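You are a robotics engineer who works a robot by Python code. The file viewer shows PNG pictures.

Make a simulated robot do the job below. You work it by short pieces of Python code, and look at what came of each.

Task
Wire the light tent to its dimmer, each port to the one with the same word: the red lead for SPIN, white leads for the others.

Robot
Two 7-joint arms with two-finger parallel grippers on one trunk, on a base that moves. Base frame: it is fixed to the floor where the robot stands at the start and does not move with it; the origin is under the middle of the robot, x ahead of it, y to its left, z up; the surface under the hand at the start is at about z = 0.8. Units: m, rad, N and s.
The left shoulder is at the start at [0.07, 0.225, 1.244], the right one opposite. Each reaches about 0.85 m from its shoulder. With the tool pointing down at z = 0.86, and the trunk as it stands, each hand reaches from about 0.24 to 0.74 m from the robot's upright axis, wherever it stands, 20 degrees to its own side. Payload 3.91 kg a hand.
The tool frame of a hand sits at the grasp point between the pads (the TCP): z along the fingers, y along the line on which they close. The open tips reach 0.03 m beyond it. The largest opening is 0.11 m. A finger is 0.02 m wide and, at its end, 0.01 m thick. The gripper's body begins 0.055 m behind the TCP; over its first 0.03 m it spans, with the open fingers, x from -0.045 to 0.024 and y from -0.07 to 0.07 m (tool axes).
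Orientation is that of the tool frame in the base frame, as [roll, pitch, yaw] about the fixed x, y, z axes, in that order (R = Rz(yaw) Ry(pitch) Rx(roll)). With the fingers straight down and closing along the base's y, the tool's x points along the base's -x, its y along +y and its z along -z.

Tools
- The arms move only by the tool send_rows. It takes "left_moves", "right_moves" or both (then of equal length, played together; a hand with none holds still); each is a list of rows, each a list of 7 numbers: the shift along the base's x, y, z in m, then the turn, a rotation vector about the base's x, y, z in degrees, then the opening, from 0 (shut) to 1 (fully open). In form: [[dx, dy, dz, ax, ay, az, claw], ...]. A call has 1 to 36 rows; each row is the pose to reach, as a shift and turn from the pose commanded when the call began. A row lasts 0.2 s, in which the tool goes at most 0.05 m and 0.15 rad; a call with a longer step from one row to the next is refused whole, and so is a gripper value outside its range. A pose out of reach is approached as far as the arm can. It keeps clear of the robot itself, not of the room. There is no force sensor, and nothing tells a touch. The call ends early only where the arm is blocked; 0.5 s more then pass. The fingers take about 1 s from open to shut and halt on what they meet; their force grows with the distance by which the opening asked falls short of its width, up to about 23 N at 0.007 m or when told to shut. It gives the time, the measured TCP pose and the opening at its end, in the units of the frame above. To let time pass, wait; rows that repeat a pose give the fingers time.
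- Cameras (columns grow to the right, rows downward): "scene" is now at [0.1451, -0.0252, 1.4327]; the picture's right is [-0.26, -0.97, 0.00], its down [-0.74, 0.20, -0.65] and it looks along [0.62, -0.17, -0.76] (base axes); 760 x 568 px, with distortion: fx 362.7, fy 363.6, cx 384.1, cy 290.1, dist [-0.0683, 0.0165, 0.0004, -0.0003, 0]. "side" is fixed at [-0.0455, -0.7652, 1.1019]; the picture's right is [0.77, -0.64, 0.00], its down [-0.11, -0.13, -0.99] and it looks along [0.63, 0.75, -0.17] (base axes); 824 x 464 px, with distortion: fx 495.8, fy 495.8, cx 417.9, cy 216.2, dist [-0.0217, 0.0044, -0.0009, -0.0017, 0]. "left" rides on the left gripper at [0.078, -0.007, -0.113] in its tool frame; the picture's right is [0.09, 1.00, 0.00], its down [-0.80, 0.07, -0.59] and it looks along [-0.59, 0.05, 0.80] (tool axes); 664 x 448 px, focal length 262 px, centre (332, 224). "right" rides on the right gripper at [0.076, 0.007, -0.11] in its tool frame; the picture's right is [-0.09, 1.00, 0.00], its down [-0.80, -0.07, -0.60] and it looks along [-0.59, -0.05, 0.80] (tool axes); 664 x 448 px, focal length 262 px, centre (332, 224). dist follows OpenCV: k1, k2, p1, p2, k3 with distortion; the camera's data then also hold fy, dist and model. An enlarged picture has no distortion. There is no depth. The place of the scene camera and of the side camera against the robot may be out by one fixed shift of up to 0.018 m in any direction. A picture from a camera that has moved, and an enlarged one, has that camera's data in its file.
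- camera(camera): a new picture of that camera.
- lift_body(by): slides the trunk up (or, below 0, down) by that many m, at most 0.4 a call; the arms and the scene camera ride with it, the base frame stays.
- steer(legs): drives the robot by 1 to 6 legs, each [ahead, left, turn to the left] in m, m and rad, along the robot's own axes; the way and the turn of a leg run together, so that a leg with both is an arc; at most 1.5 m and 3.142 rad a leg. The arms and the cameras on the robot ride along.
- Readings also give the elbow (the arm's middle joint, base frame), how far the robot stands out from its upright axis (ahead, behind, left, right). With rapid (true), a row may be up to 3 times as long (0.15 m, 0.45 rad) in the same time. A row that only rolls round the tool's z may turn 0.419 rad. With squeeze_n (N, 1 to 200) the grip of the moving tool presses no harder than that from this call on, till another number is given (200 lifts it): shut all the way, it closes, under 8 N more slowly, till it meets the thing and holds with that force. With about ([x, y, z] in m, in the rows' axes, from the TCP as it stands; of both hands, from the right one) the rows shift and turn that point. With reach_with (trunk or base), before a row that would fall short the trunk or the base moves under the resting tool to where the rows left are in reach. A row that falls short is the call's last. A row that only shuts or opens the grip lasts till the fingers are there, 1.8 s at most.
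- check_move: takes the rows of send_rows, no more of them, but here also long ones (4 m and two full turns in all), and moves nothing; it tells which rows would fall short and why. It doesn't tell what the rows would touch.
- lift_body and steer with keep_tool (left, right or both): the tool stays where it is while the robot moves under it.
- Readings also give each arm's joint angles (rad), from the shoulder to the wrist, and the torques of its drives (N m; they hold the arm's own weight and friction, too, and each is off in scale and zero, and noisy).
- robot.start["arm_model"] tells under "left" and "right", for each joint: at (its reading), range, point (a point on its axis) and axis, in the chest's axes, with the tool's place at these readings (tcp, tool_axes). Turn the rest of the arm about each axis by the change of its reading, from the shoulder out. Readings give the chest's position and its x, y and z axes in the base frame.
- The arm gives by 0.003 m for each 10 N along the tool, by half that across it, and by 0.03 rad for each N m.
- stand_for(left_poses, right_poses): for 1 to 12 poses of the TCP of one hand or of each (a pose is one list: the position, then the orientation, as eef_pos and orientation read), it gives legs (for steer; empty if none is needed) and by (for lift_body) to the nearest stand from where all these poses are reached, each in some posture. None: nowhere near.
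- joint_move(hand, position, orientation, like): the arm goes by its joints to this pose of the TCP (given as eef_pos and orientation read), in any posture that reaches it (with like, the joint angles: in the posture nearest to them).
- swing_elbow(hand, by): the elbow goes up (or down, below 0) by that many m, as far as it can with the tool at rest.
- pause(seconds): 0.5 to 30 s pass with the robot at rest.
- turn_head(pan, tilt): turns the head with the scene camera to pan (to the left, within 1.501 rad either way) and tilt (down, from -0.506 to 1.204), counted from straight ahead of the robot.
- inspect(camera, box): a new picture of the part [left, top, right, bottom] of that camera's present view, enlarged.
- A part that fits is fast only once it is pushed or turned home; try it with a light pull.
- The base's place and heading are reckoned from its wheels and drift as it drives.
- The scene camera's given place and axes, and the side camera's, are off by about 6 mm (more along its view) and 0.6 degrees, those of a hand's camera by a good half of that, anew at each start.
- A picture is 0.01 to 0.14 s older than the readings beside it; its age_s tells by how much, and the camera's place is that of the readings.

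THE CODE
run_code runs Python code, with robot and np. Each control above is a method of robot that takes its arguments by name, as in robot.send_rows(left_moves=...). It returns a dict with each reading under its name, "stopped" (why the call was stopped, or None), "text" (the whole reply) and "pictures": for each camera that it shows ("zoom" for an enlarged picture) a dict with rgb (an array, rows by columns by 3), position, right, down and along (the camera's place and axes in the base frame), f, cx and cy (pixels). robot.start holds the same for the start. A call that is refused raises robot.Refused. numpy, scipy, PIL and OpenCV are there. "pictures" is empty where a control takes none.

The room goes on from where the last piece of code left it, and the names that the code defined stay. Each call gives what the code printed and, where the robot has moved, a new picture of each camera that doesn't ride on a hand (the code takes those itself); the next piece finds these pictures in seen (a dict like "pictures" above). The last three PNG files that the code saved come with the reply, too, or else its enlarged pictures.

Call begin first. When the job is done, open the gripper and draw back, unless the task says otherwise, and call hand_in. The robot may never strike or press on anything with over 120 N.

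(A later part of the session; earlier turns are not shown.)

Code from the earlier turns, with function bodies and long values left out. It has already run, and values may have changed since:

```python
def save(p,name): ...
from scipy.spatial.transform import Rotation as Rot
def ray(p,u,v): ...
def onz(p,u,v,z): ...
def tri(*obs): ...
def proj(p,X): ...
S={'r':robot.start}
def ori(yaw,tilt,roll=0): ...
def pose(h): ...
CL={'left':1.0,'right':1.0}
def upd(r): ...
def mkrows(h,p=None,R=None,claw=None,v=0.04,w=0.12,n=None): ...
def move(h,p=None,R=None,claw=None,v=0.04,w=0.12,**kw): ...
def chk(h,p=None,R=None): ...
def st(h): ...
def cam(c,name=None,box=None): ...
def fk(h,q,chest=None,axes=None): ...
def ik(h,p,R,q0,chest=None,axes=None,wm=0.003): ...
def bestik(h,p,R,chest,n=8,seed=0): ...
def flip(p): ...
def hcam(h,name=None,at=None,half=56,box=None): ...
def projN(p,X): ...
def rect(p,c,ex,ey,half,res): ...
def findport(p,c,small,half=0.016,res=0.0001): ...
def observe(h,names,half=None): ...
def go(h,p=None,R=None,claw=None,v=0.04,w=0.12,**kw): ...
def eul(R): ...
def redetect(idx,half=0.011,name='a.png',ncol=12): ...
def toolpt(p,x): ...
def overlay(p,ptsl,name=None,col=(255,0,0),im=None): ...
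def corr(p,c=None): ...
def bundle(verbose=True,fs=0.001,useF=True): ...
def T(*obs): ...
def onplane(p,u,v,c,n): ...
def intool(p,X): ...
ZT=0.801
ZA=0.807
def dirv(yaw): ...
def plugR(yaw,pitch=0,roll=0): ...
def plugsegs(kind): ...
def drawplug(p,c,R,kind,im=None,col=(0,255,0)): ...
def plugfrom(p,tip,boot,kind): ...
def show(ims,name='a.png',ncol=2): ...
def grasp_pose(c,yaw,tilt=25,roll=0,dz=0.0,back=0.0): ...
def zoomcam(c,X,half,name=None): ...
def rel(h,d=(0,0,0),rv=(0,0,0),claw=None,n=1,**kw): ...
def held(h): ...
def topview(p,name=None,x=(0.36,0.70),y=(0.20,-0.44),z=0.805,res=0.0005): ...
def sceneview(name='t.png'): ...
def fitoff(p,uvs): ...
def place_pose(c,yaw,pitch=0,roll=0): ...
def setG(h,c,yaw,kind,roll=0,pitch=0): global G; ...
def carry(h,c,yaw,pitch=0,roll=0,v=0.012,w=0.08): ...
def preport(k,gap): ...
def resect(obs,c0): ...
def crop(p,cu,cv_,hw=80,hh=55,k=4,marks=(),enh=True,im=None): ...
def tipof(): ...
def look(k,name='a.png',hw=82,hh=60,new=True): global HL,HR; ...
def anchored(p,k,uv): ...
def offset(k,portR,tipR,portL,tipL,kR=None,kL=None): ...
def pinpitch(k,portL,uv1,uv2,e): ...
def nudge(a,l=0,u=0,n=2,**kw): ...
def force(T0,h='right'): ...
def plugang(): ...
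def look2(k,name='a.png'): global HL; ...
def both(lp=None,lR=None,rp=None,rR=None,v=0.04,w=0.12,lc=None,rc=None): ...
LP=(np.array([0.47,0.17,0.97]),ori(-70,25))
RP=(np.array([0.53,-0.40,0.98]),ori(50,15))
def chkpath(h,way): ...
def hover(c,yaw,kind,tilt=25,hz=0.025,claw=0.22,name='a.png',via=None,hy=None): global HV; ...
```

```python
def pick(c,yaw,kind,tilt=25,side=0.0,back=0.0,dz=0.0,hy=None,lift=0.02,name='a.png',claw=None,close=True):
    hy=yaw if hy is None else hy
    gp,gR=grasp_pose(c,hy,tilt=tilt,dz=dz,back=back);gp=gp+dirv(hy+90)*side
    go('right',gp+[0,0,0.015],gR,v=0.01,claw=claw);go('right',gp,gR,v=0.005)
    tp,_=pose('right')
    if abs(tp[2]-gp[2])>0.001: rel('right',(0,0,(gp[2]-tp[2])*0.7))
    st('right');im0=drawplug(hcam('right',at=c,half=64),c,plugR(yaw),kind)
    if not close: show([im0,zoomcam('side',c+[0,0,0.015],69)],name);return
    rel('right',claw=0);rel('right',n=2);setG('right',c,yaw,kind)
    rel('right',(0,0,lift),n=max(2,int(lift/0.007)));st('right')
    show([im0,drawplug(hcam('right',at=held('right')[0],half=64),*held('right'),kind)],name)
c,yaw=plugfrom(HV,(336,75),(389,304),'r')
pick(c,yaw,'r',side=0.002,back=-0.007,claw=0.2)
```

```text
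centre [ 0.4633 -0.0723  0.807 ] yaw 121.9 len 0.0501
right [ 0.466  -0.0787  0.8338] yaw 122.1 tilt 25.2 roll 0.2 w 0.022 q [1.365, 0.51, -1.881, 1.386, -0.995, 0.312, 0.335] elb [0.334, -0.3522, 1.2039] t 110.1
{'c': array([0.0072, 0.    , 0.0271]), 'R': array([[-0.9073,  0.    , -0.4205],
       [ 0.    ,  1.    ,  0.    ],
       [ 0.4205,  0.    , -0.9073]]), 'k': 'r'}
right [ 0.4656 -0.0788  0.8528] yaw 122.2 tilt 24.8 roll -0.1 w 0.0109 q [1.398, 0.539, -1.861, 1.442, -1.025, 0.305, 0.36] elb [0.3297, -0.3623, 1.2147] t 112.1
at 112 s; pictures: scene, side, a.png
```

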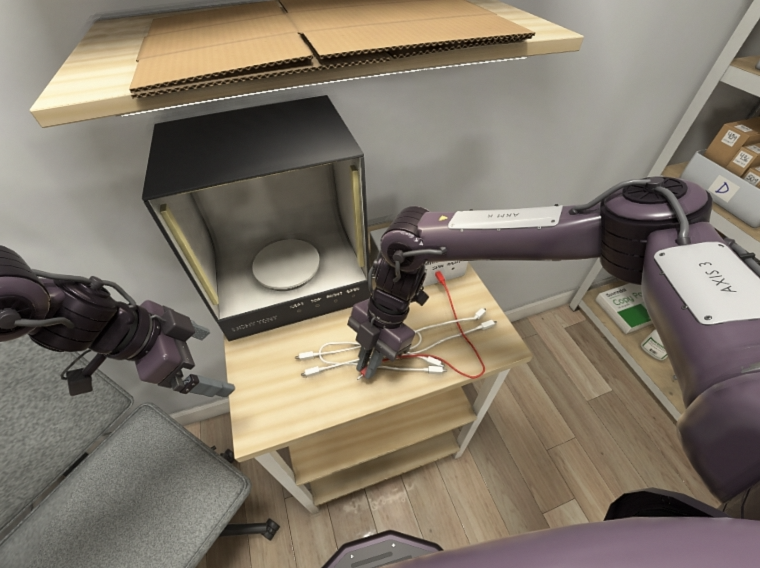

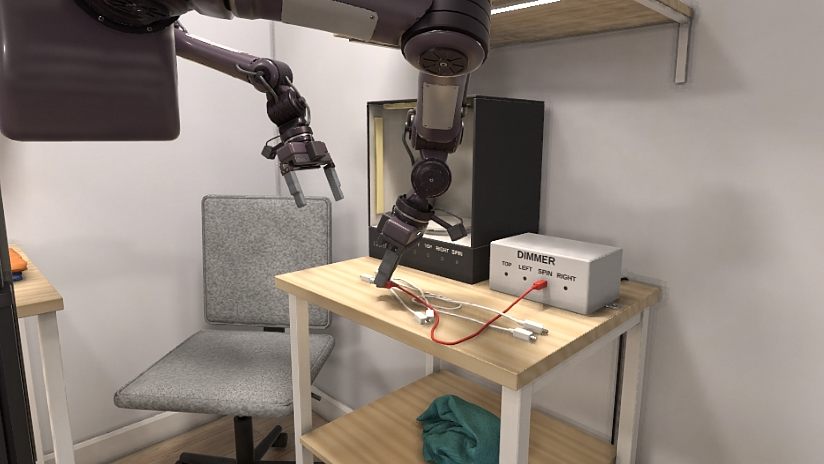

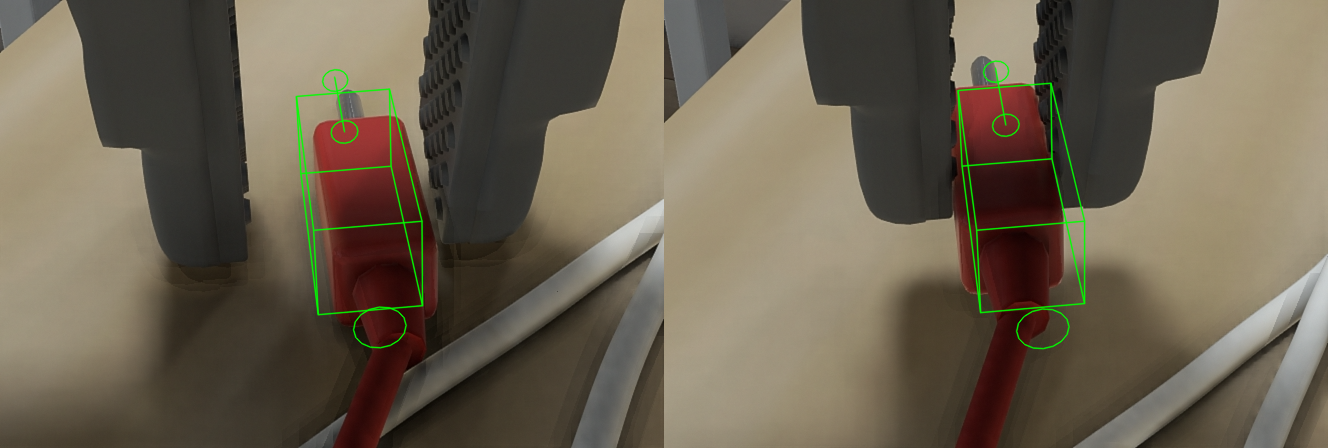

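```python
carry('right',[0.45,-0.075,0.88],105,v=0.02)
carry('right',[0.385,-0.06,0.88],100,v=0.02)
carry('right',[0.405,-0.035,0.83],90,v=0.015);st('right')
sceneview('a.png');cam('side','b.png',[330,240,585,383]);
```

```text
right [ 0.4053 -0.0387  0.858 ] yaw 90.2 tilt 24.8 roll 0.0 w 0.0109 q [1.271, 0.698, -1.765, 1.85, -0.862, -0.12, 1.03] elb [0.2994, -0.4022, 1.1874] t 117.4
at 117 s; pictures: scene, side, a.png, b.png
```

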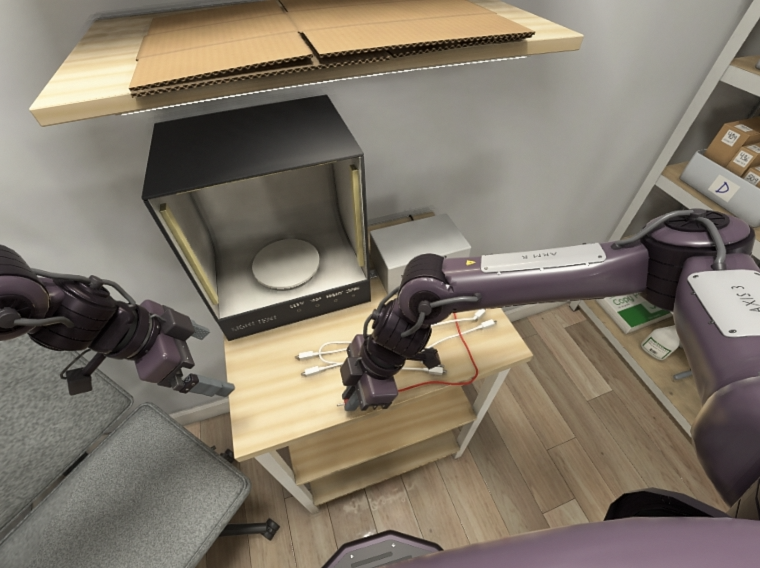

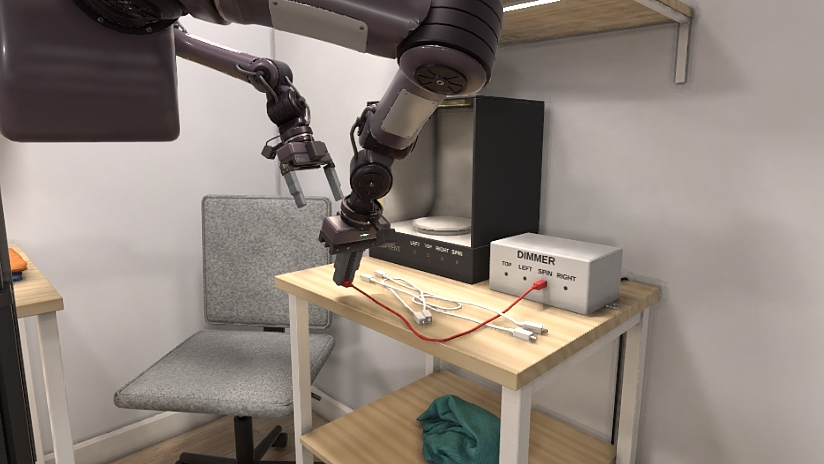

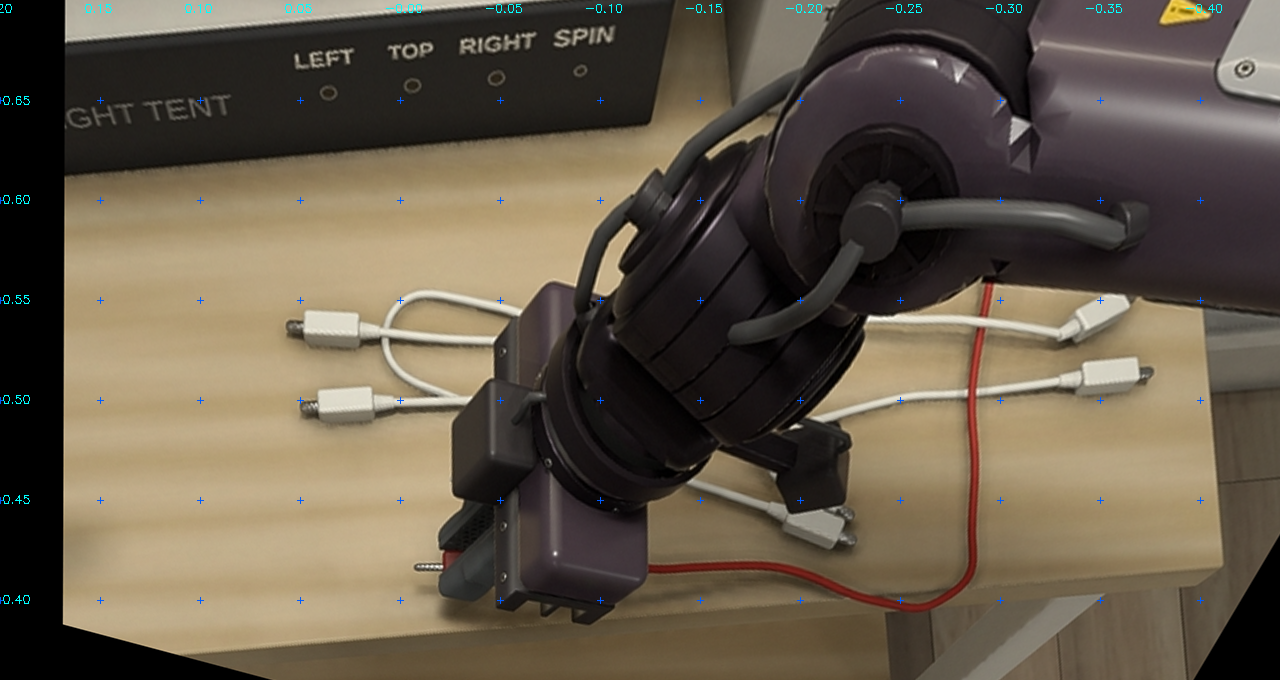

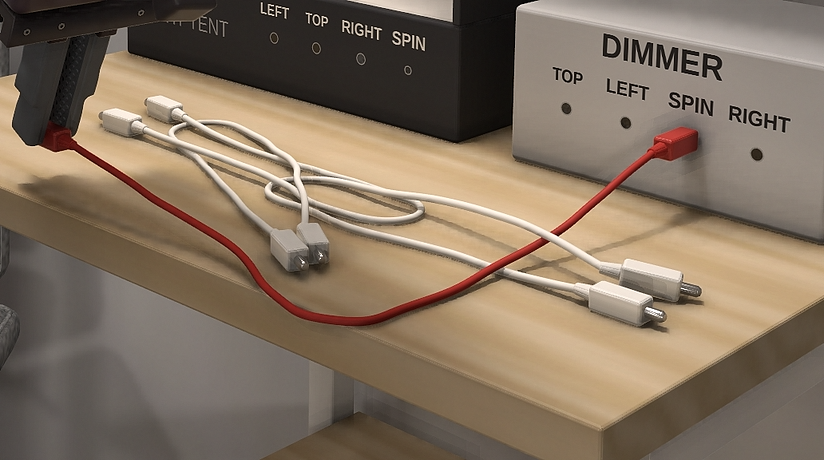

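```python
def putdown(c,yaw,claw=0.22,up=0.05,h='right'):
    carry(h,[c[0],c[1],ZA+0.012],yaw,v=0.015);carry(h,[c[0],c[1],ZA+0.001],yaw,v=0.005);st(h)
    rel(h,claw=claw);rel(h,(0,0,up),n=4)
putdown([0.42,-0.02],85)
go('right',[0.475,-0.20,0.89],ori(65,0));st('right')
HV=hcam('right',at=[0.465,-0.19,0.807],half=90);H2=hcam('right')
show([HV,H2],'a.png');topview(HV,'b.png',x=(0.41,0.53),y=(-0.12,-0.26),z=0.807,res=0.0002);
```

```text
right [ 0.4195 -0.0242  0.8352] yaw 85.1 tilt 24.8 roll 0.2 w 0.0109 q [1.218, 0.632, -1.759, 1.763, -0.824, -0.166, 1.079] elb [0.3076, -0.3867, 1.1698] t 119.2
right [ 0.4766 -0.1995  0.8907] yaw 65.1 tilt -0.1 roll 0.0 w 0.0241 q [1.452, 0.754, -1.758, 1.674, -1.311, -0.119, 1.347] elb [0.2997, -0.4159, 1.232] t 123.4
at 123 s; pictures: scene, side, a.png, b.png
```

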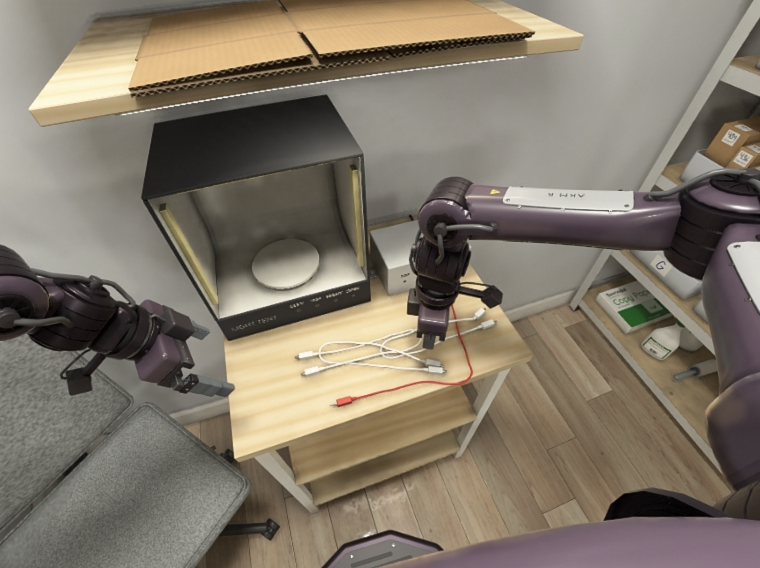

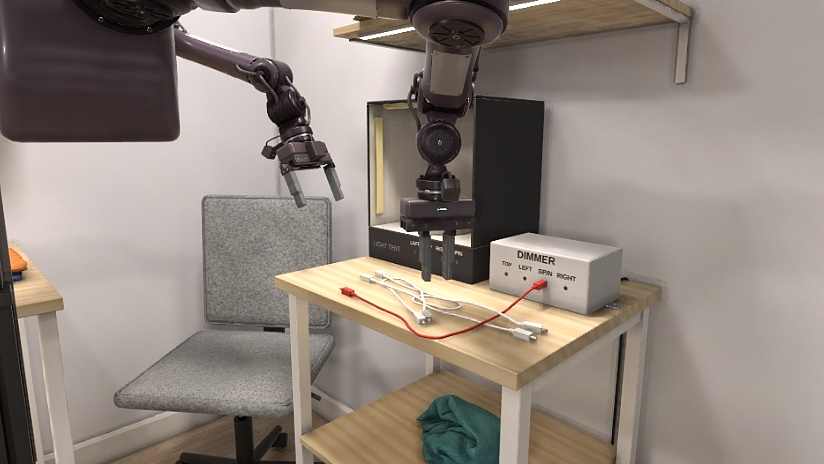

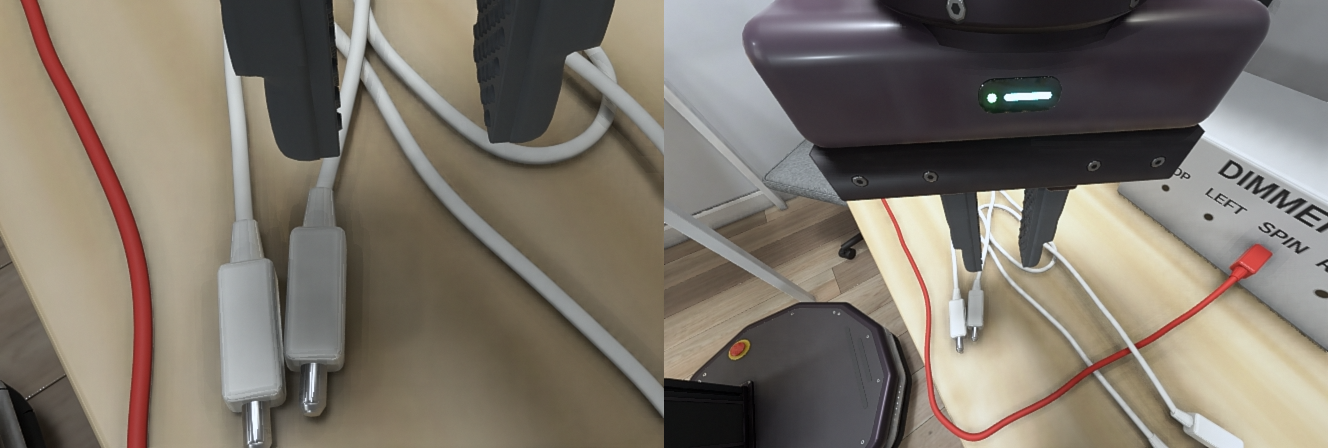

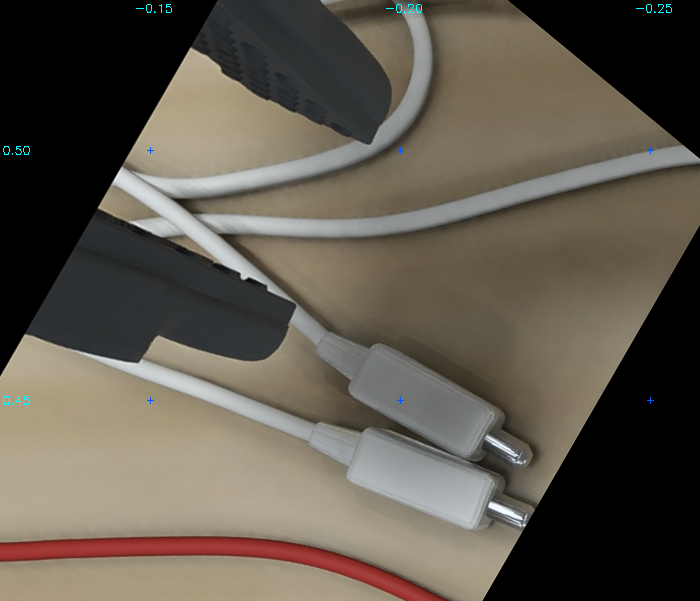

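```python
q=corr(HV)
a=onz(q,244,220,0.807);b=onz(q,236,90,0.8045);print(a,b)
d=(b-a);d[2]=0;d/=np.linalg.norm(d);hy=np.degrees(np.arctan2(d[1],d[0]));pc=a+d*0.013;print(pc,hy)
R=ori(hy,0)
go('right',[pc[0],pc[1],0.852],R,claw=0.12,v=0.02);st('right')
H1=hcam('right',at=[pc[0],pc[1],0.805],half=64)
q=corr(H1)
P=[np.array([*toolpt(H1,[x,y,0.03])[:2],0.803]) for x in(-0.01,0.01) for y in(-0.0165,-0.0065,0.0065,0.0165)]
show([overlay(q,P)],'a.png',1)
```

```text
[ 0.4435 -0.1824  0.807 ] [ 0.4561 -0.1499  0.8045]
[ 0.4482 -0.1703  0.807 ] 68.73174694578486
right [ 0.4463 -0.1704  0.8493] yaw 68.7 tilt 0.1 roll -0.3 w 0.0128 q [1.36, 0.698, -1.801, 1.703, -1.223, -0.215, 1.36] elb [0.3043, -0.4003, 1.2131] t 124.5
at 125 s; pictures: scene, side, a.png
```

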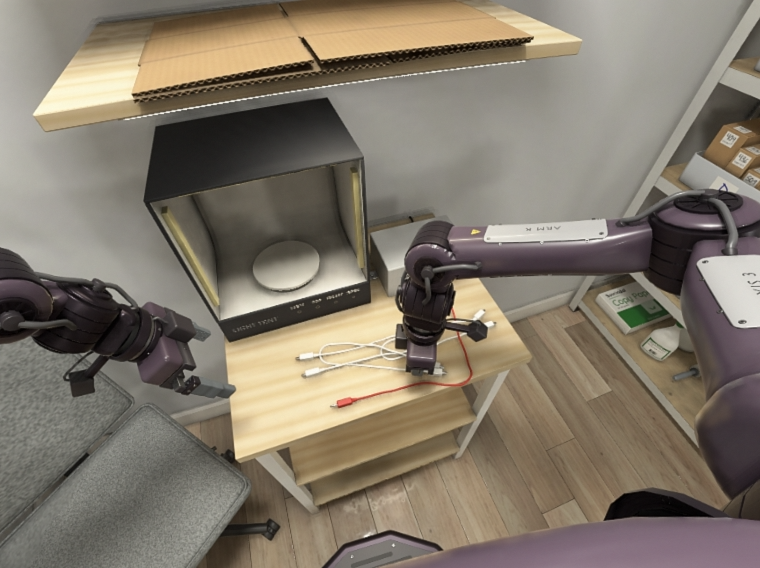

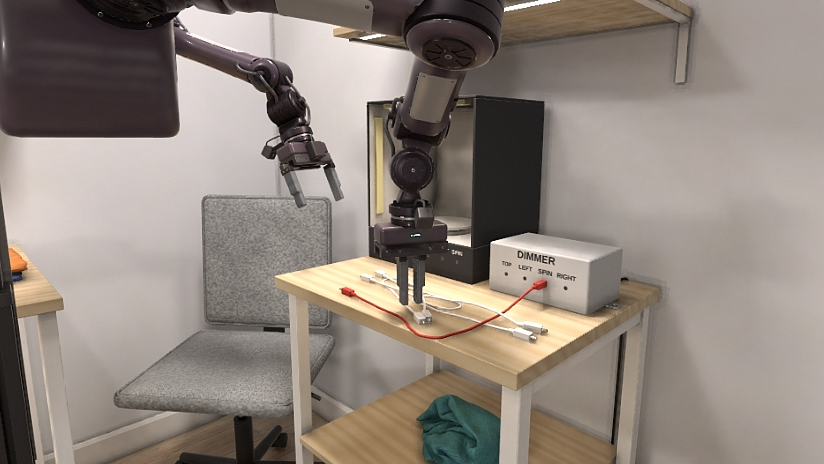

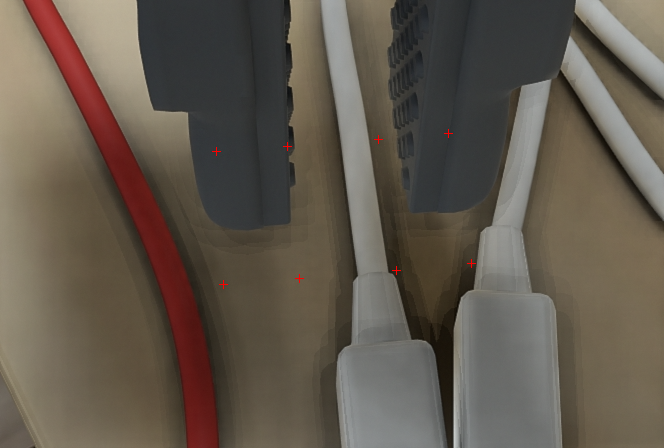

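```python
tp,R=pose('right')
d=-R[:,1]*0.002-R[:,0]*0.003;d[2]=0
rel('right',d,n=1);rel('right',(0,0,0.8325-tp[2]),n=4);st('right')
H1=hcam('right',at=[pc[0],pc[1],0.805],half=64)
rel('right',claw=0);rel('right',n=2);st('right')
rel('right',(-0.004,0,0.03),n=4);st('right')
H2=hcam('right',at=[pc[0],pc[1]-0.015,0.83],half=100)
show([H1,H2,cam('side',None,[330,240,585,383])],'a.png')
```

```text
right [ 0.4485 -0.169   0.834 ] yaw 68.6 tilt -0.1 roll -0.3 w 0.0128 q [1.332, 0.677, -1.81, 1.66, -1.196, -0.227, 1.335] elb [0.3077, -0.3974, 1.2061] t 127.1
right [ 0.4491 -0.1701  0.8345] yaw 68.6 tilt -0.1 roll -0.3 w 0.0035 q [1.333, 0.677, -1.81, 1.656, -1.196, -0.223, 1.333] elb [0.3077, -0.3974, 1.2061] t 129.1
right [ 0.4447 -0.1693  0.8659] yaw 68.6 tilt -0.1 roll -0.3 w 0.0035 q [1.375, 0.71, -1.775, 1.733, -1.264, -0.206, 1.381] elb [0.3043, -0.4048, 1.217] t 130.6
at 131 s; pictures: scene, side, a.png
```

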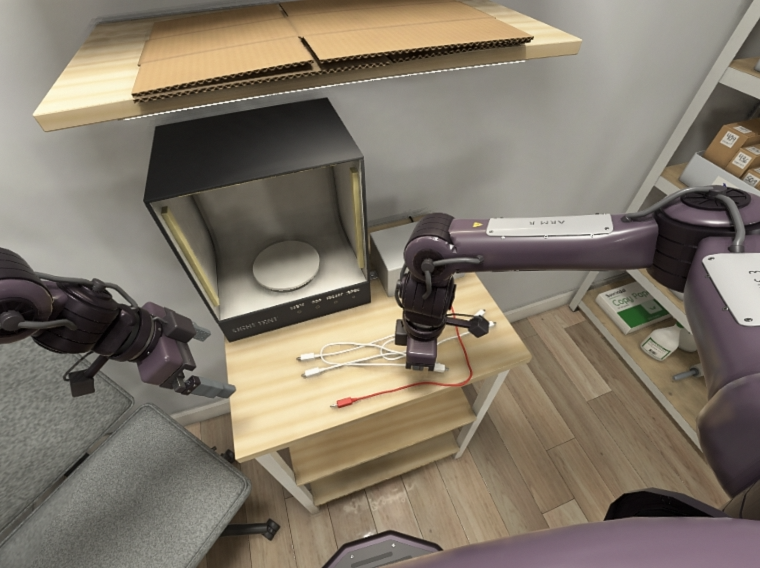

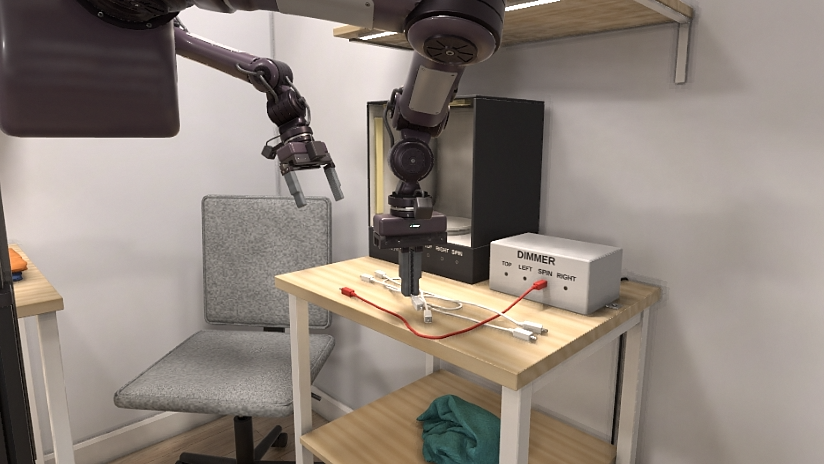

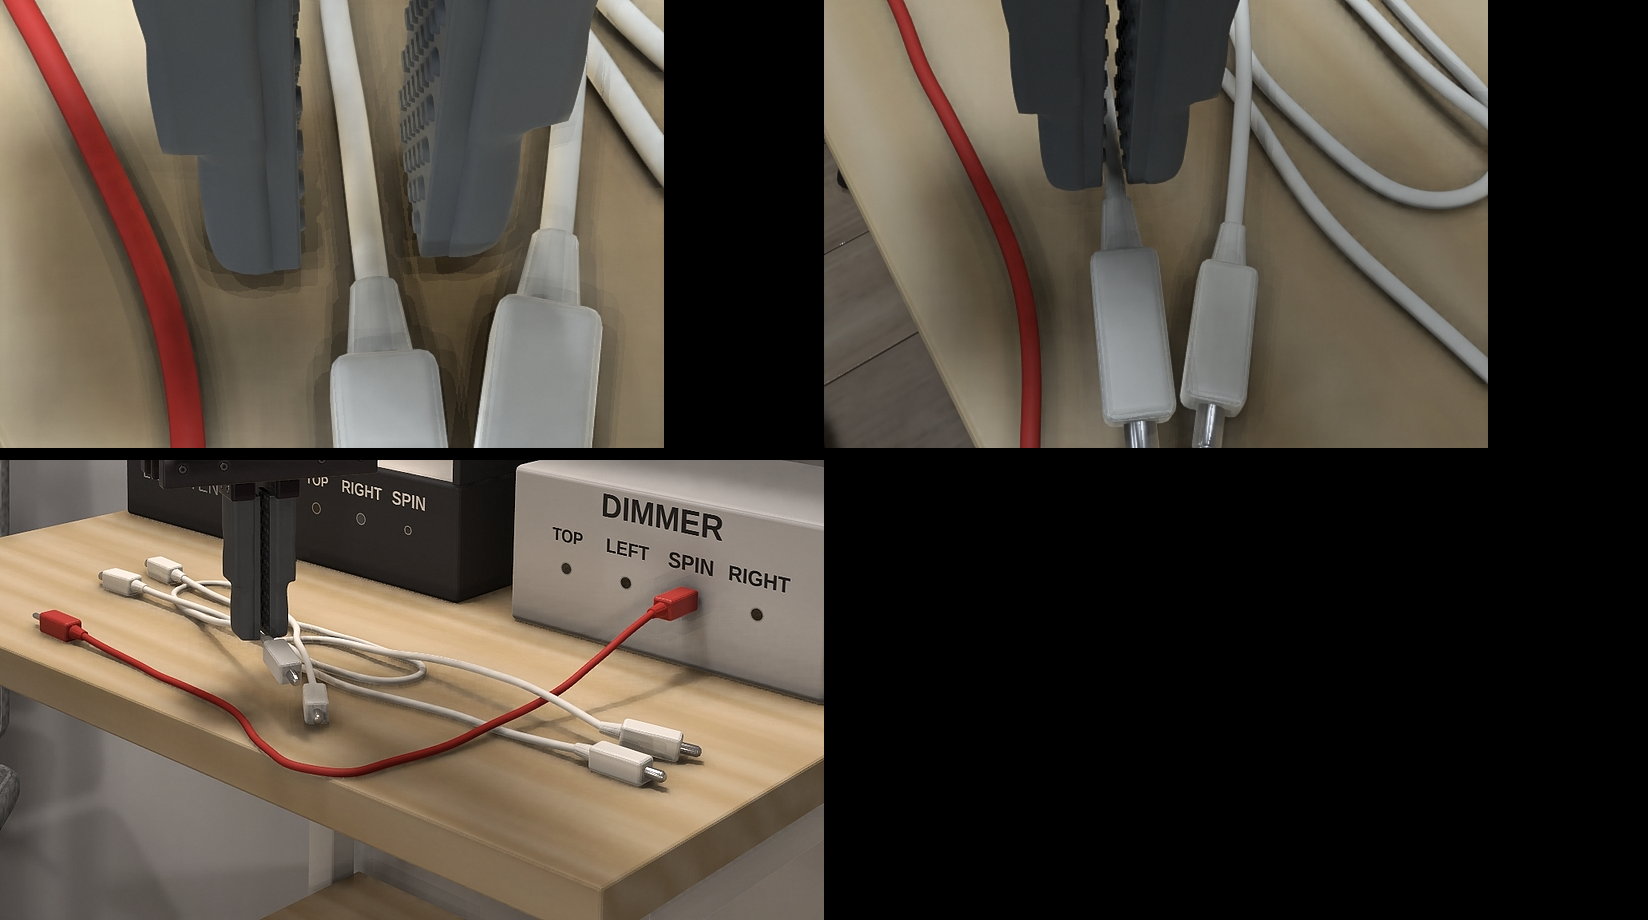

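```python
go('right',[0.44,-0.245,0.866],ori(80,0),v=0.012);st('right')
sceneview('a.png');cam('side','b.png',[330,240,585,383]);
```

```text
right [ 0.4419 -0.2432  0.8637] yaw 80.2 tilt -0.1 roll 0.1 w 0.0035 q [1.391, 0.906, -1.817, 1.754, -1.208, -0.18, 1.002] elb [0.2677, -0.449, 1.2338] t 132.7
at 133 s; pictures: scene, side, a.png, b.png
```

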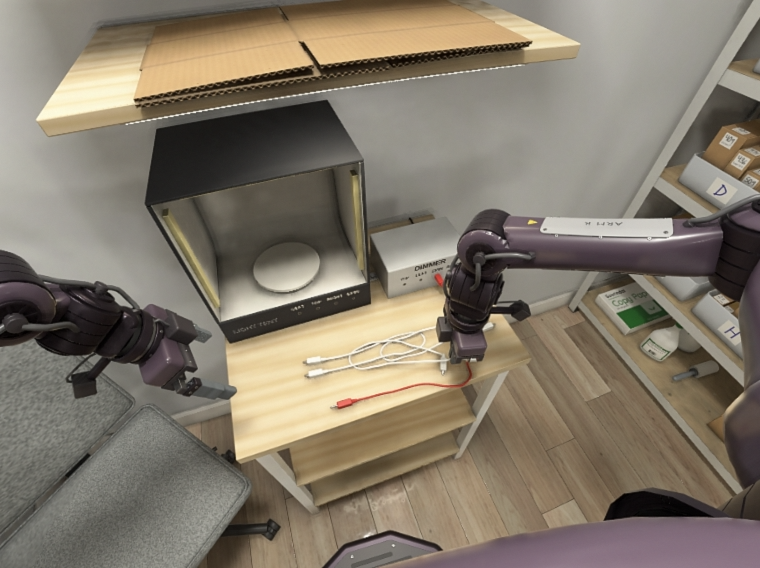

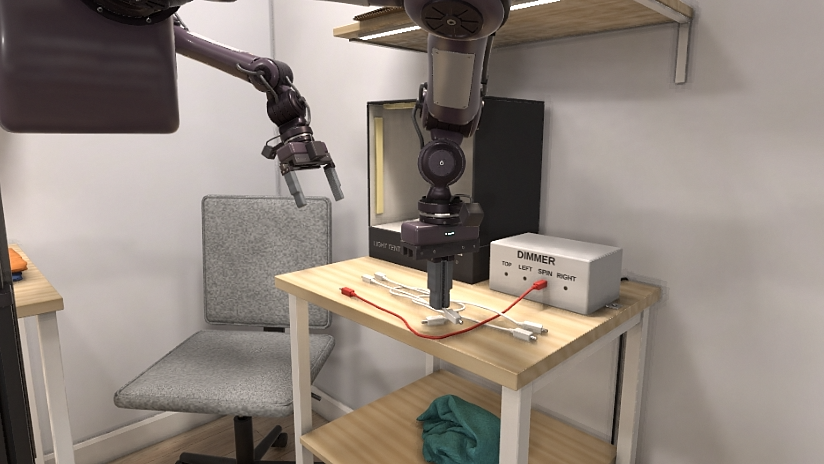

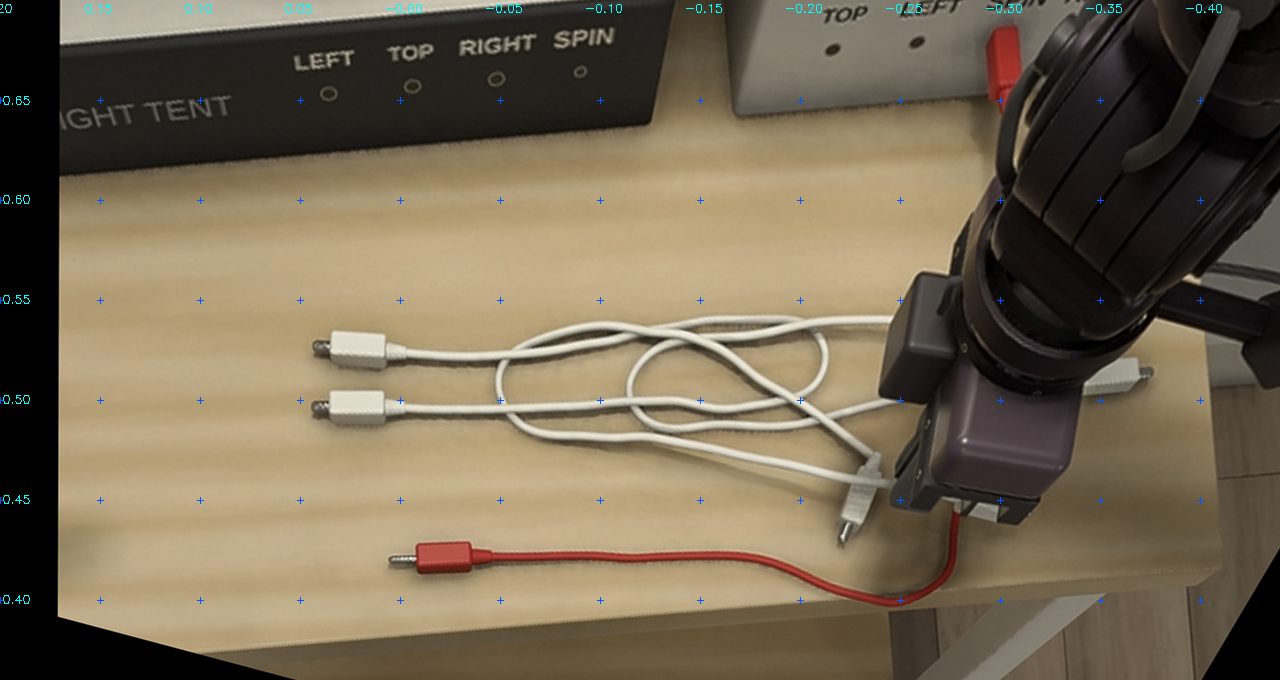

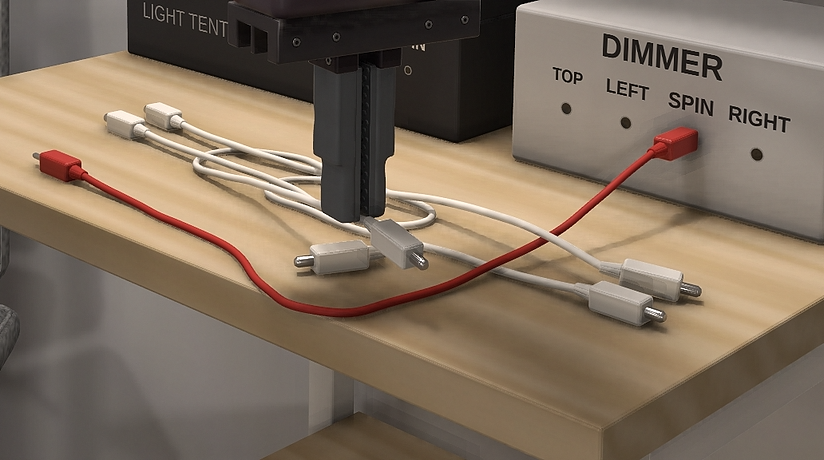

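```python
go('right',[0.415,-0.25,0.866],ori(100,0),v=0.012)
go('right',[0.422,-0.262,0.847],ori(108,0),v=0.008);st('right')
H1=hcam('right');D1=cam('side',None,[370,270,540,366])
show([H1,D1],'a.png')
```

```text
right [ 0.4222 -0.2626  0.847 ] yaw 108.2 tilt -0.0 roll -0.4 w 0.0035 q [1.382, 0.976, -1.876, 1.803, -1.133, -0.211, 0.48] elb [0.2495, -0.4617, 1.2333] t 136.2
at 136 s; pictures: scene, side, a.png
```

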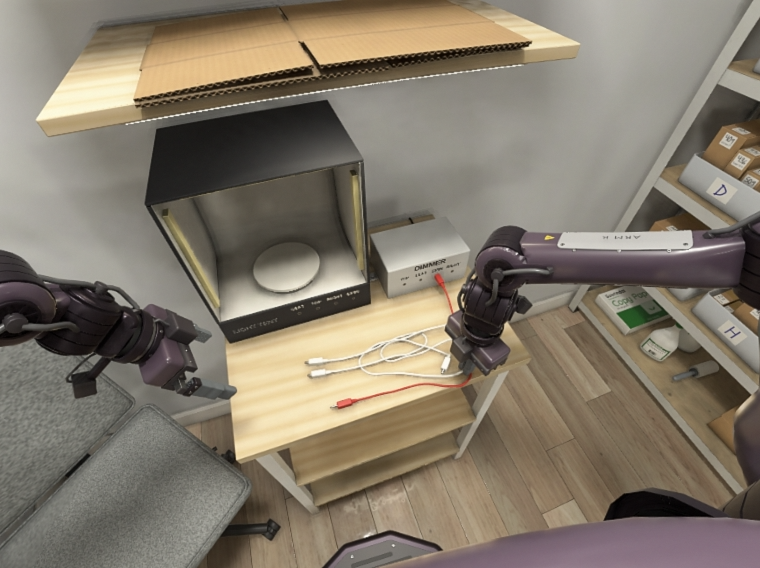

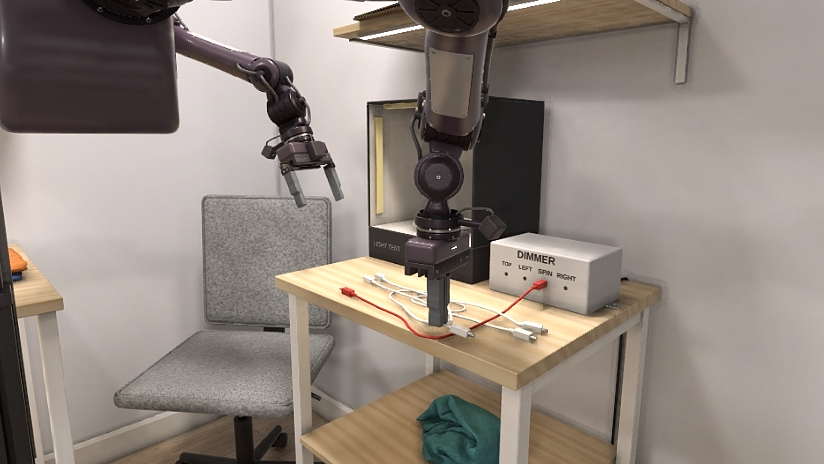

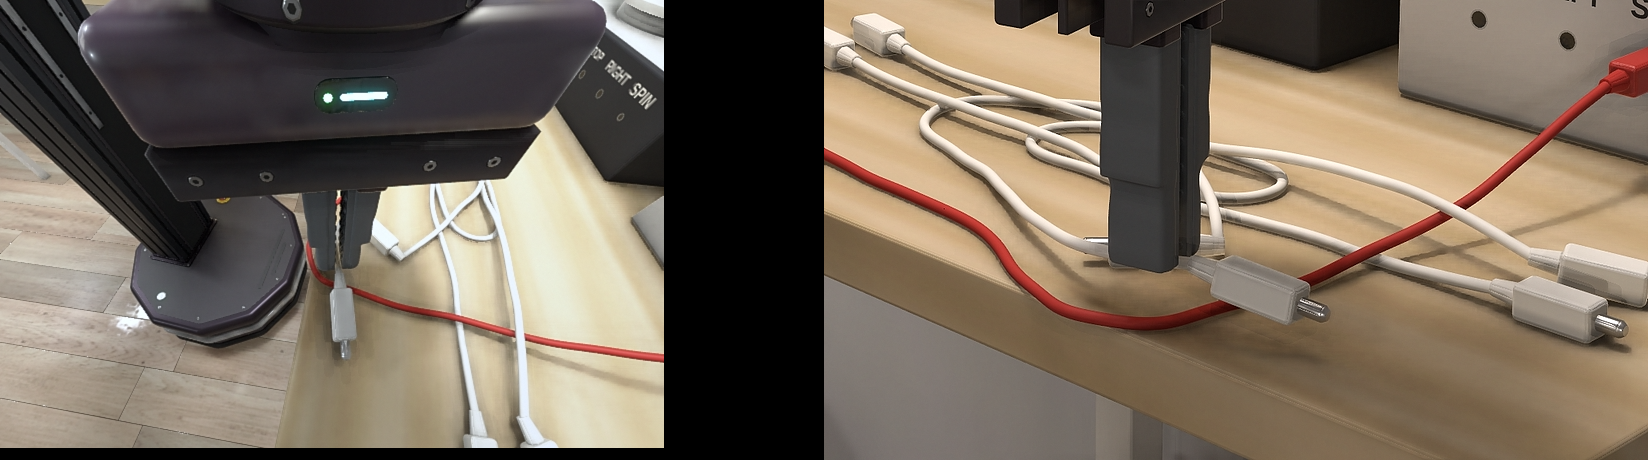

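```python
rel('right',(0.004,0,-0.009),n=3);rel('right',claw=0.1);rel('right',(0,0,0.05),n=4)
go('right',*RP,claw=0.22);st('right')
sceneview('a.png');cam('side','b.png',[345,250,555,368]);
```

```text
right [ 0.5285 -0.4007  0.9778] yaw 50.0 tilt 14.9 roll 0.4 w 0.0241 q [1.548, 1.196, -1.648, 1.459, -1.258, 0.154, 0.981] elb [0.1979, -0.4981, 1.2658] t 141.5
at 141 s; pictures: scene, side, a.png, b.png
```

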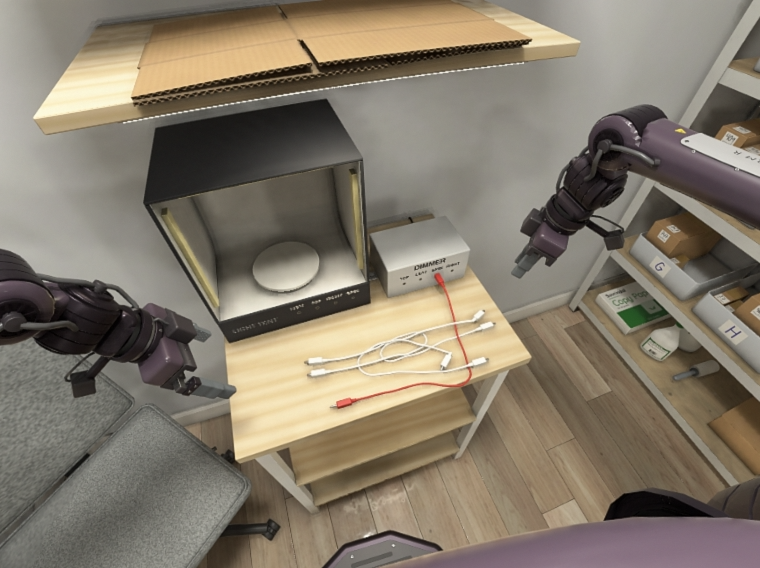

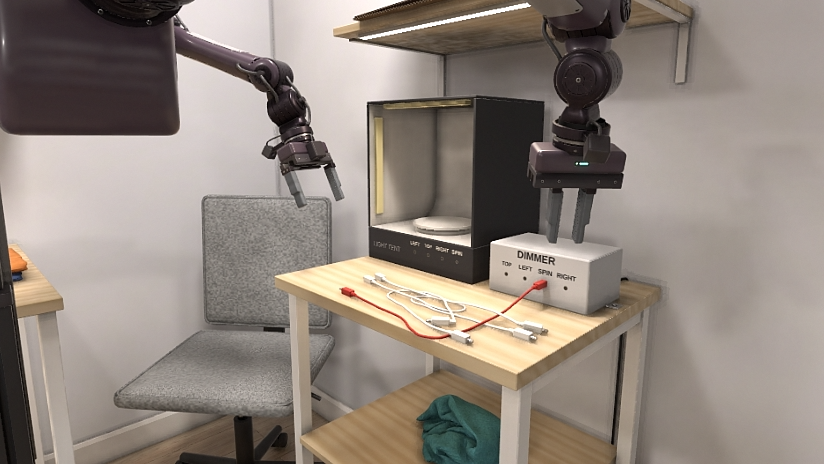

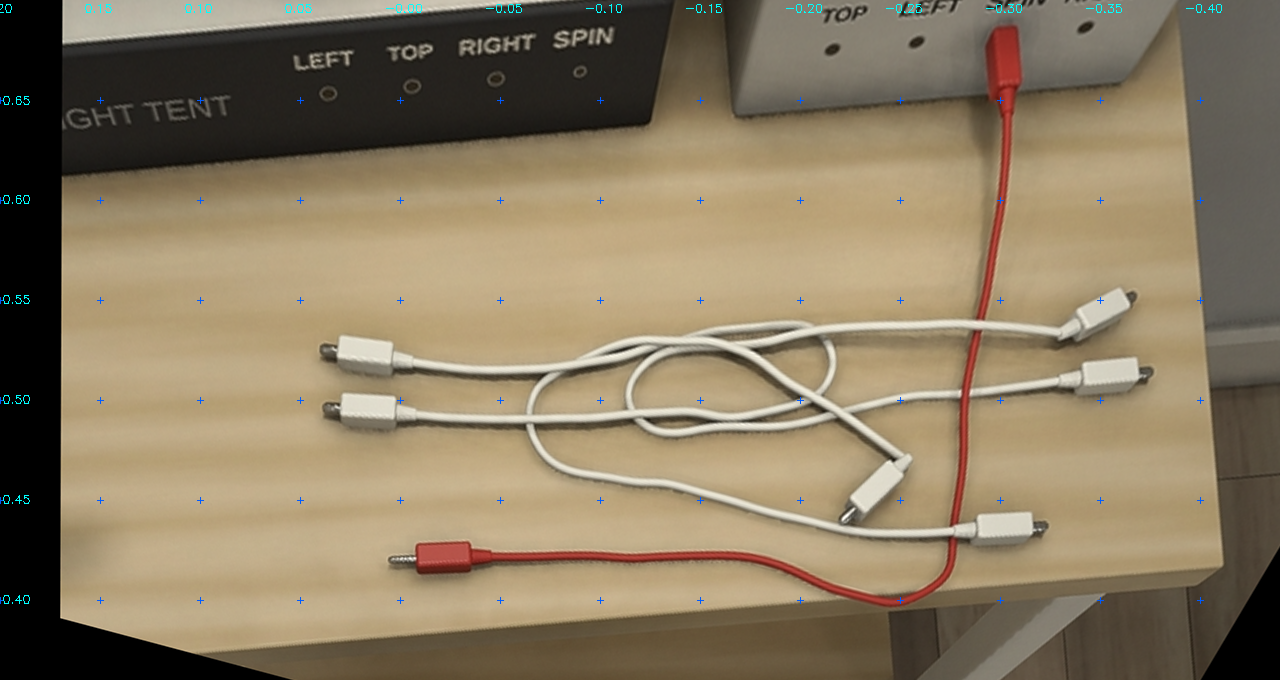

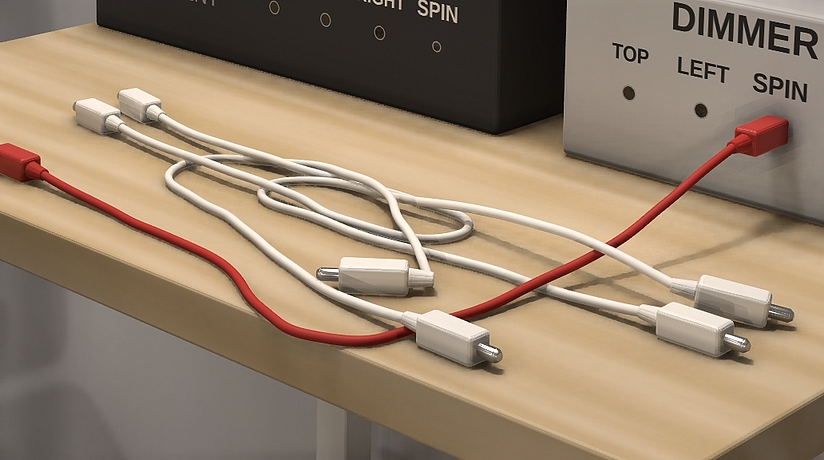

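```python
def grasp_pose(c,yaw,tilt=25,roll=0,dz=0.0,back=0.0):
    R=ori(yaw,tilt,roll);F=np.array([c[0],c[1],ZT+0.01*abs(np.sin(np.radians(tilt)))+0.0015+dz])-dirv(yaw)*back
    return F-0.03*R[:,2],R
for tl in(10,0,-15,-25):
  for y in (-45,-25):
    gp,gR=grasp_pose([0.452,-0.238],y,tilt=tl)
    print(tl,y,chkpath('right',[([0.46,-0.26,0.92],ori(0,10)),(gp+[0,0,0.04],gR),(gp,gR)])[:150])
print(S['r']['chest position'],S['r']['trunk travel left (down, up)'])
ch=S['r']['chest position']
for tl in(0,-25):
    gp,gR=grasp_pose([0.452,-0.238],-45,tilt=tl);print(tl,bestik('right',gp,gR,ch,n=6)[:2])
    gp,gR=grasp_pose([0.575,-0.05],175,tilt=tl);print(tl,bestik('right',gp,gR,ch,n=6)[:2])
```

```text
10 -45 right hand would fall short: row 2, 3 (row 2: joint 5, 7 at its end (1 is at the shoulder); short by 0.011 m and 0.175 rad; another posture of the arm
10 -25 every row is in reach
0 -45 right hand would fall short: row 2 (row 2: joint 5, 7 at its end (1 is at the shoulder); short by 0.004 m and 0.07 rad; another posture of the arm rea
0 -25 every row is in reach
-15 -45 every row is in reach
-15 -25 every row is in reach
-25 -45 every row is in reach
-25 -25 every row is in reach
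[0.0053, -0.0, 1.2703] [-0.768, 0.172]
0 []
0 [(np.float64(0.25), array([ 1.33,  0.03, -1.82,  0.73, -1.22,  0.02, -0.74]), array([ 0.36, -0.21,  1.19]))]
-25 [(np.float64(0.12), array([ 1.61, -0.15,  2.45,  1.25,  1.17,  0.43, -1.83]), array([ 0.37, -0.19,  1.27])), (np.float64(0.12), array([ 1.61, -0.15,  2.45,  1.25,  1.17,  0.43, -1.83]), array([ 0.37, -0.19,  1.27]))]
-25 [(np.float64(0.63), array([ 0.61,  0.26, -0.85,  1.36, -0.84, -1.19, -1.44]), array([ 0.25, -0.29,  1.04])), (np.float64(0.63), array([ 0.61,  0.26, -0.85,  1.36, -0.84, -1.19, -1.44]), array([ 0.25, -0.29,  1.04]))]
at 141 s; pictures: scene, side
```

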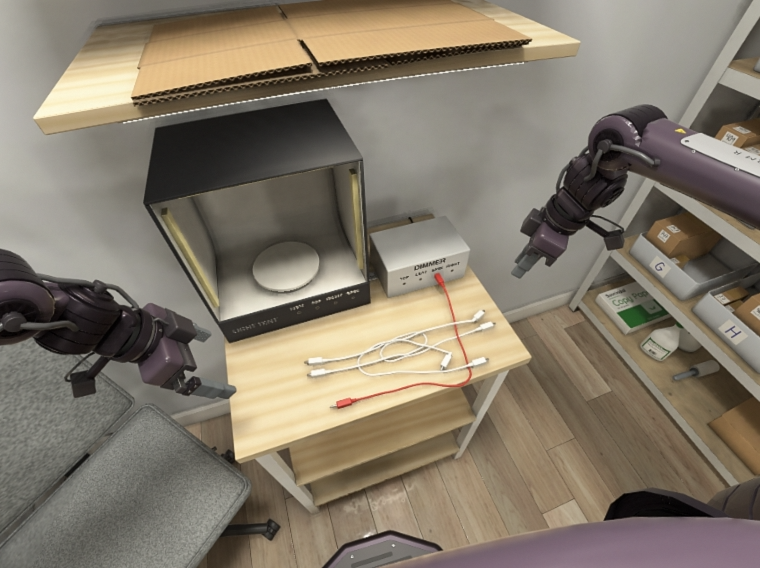

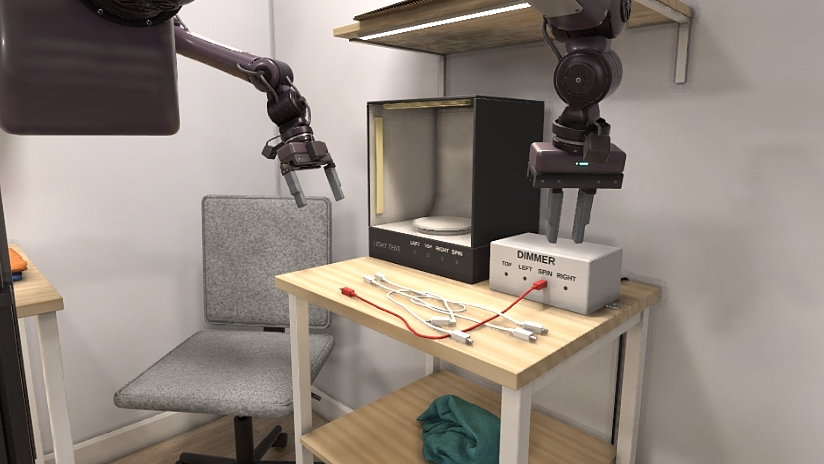

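```python
hover([0.452,-0.238],135,'w',tilt=-20,hy=-43,via=([0.46,-0.26,0.92],ori(0,5)))
```

```text
right [ 0.461  -0.2455  0.8598] yaw -43.1 tilt -19.5 roll -0.1 w 0.0241 q [1.363, 0.808, -1.789, 1.398, -1.26, 0.251, 2.904] elb [0.2867, -0.4305, 1.2253] t 146.3
at 146 s; pictures: scene, side, a.png
```

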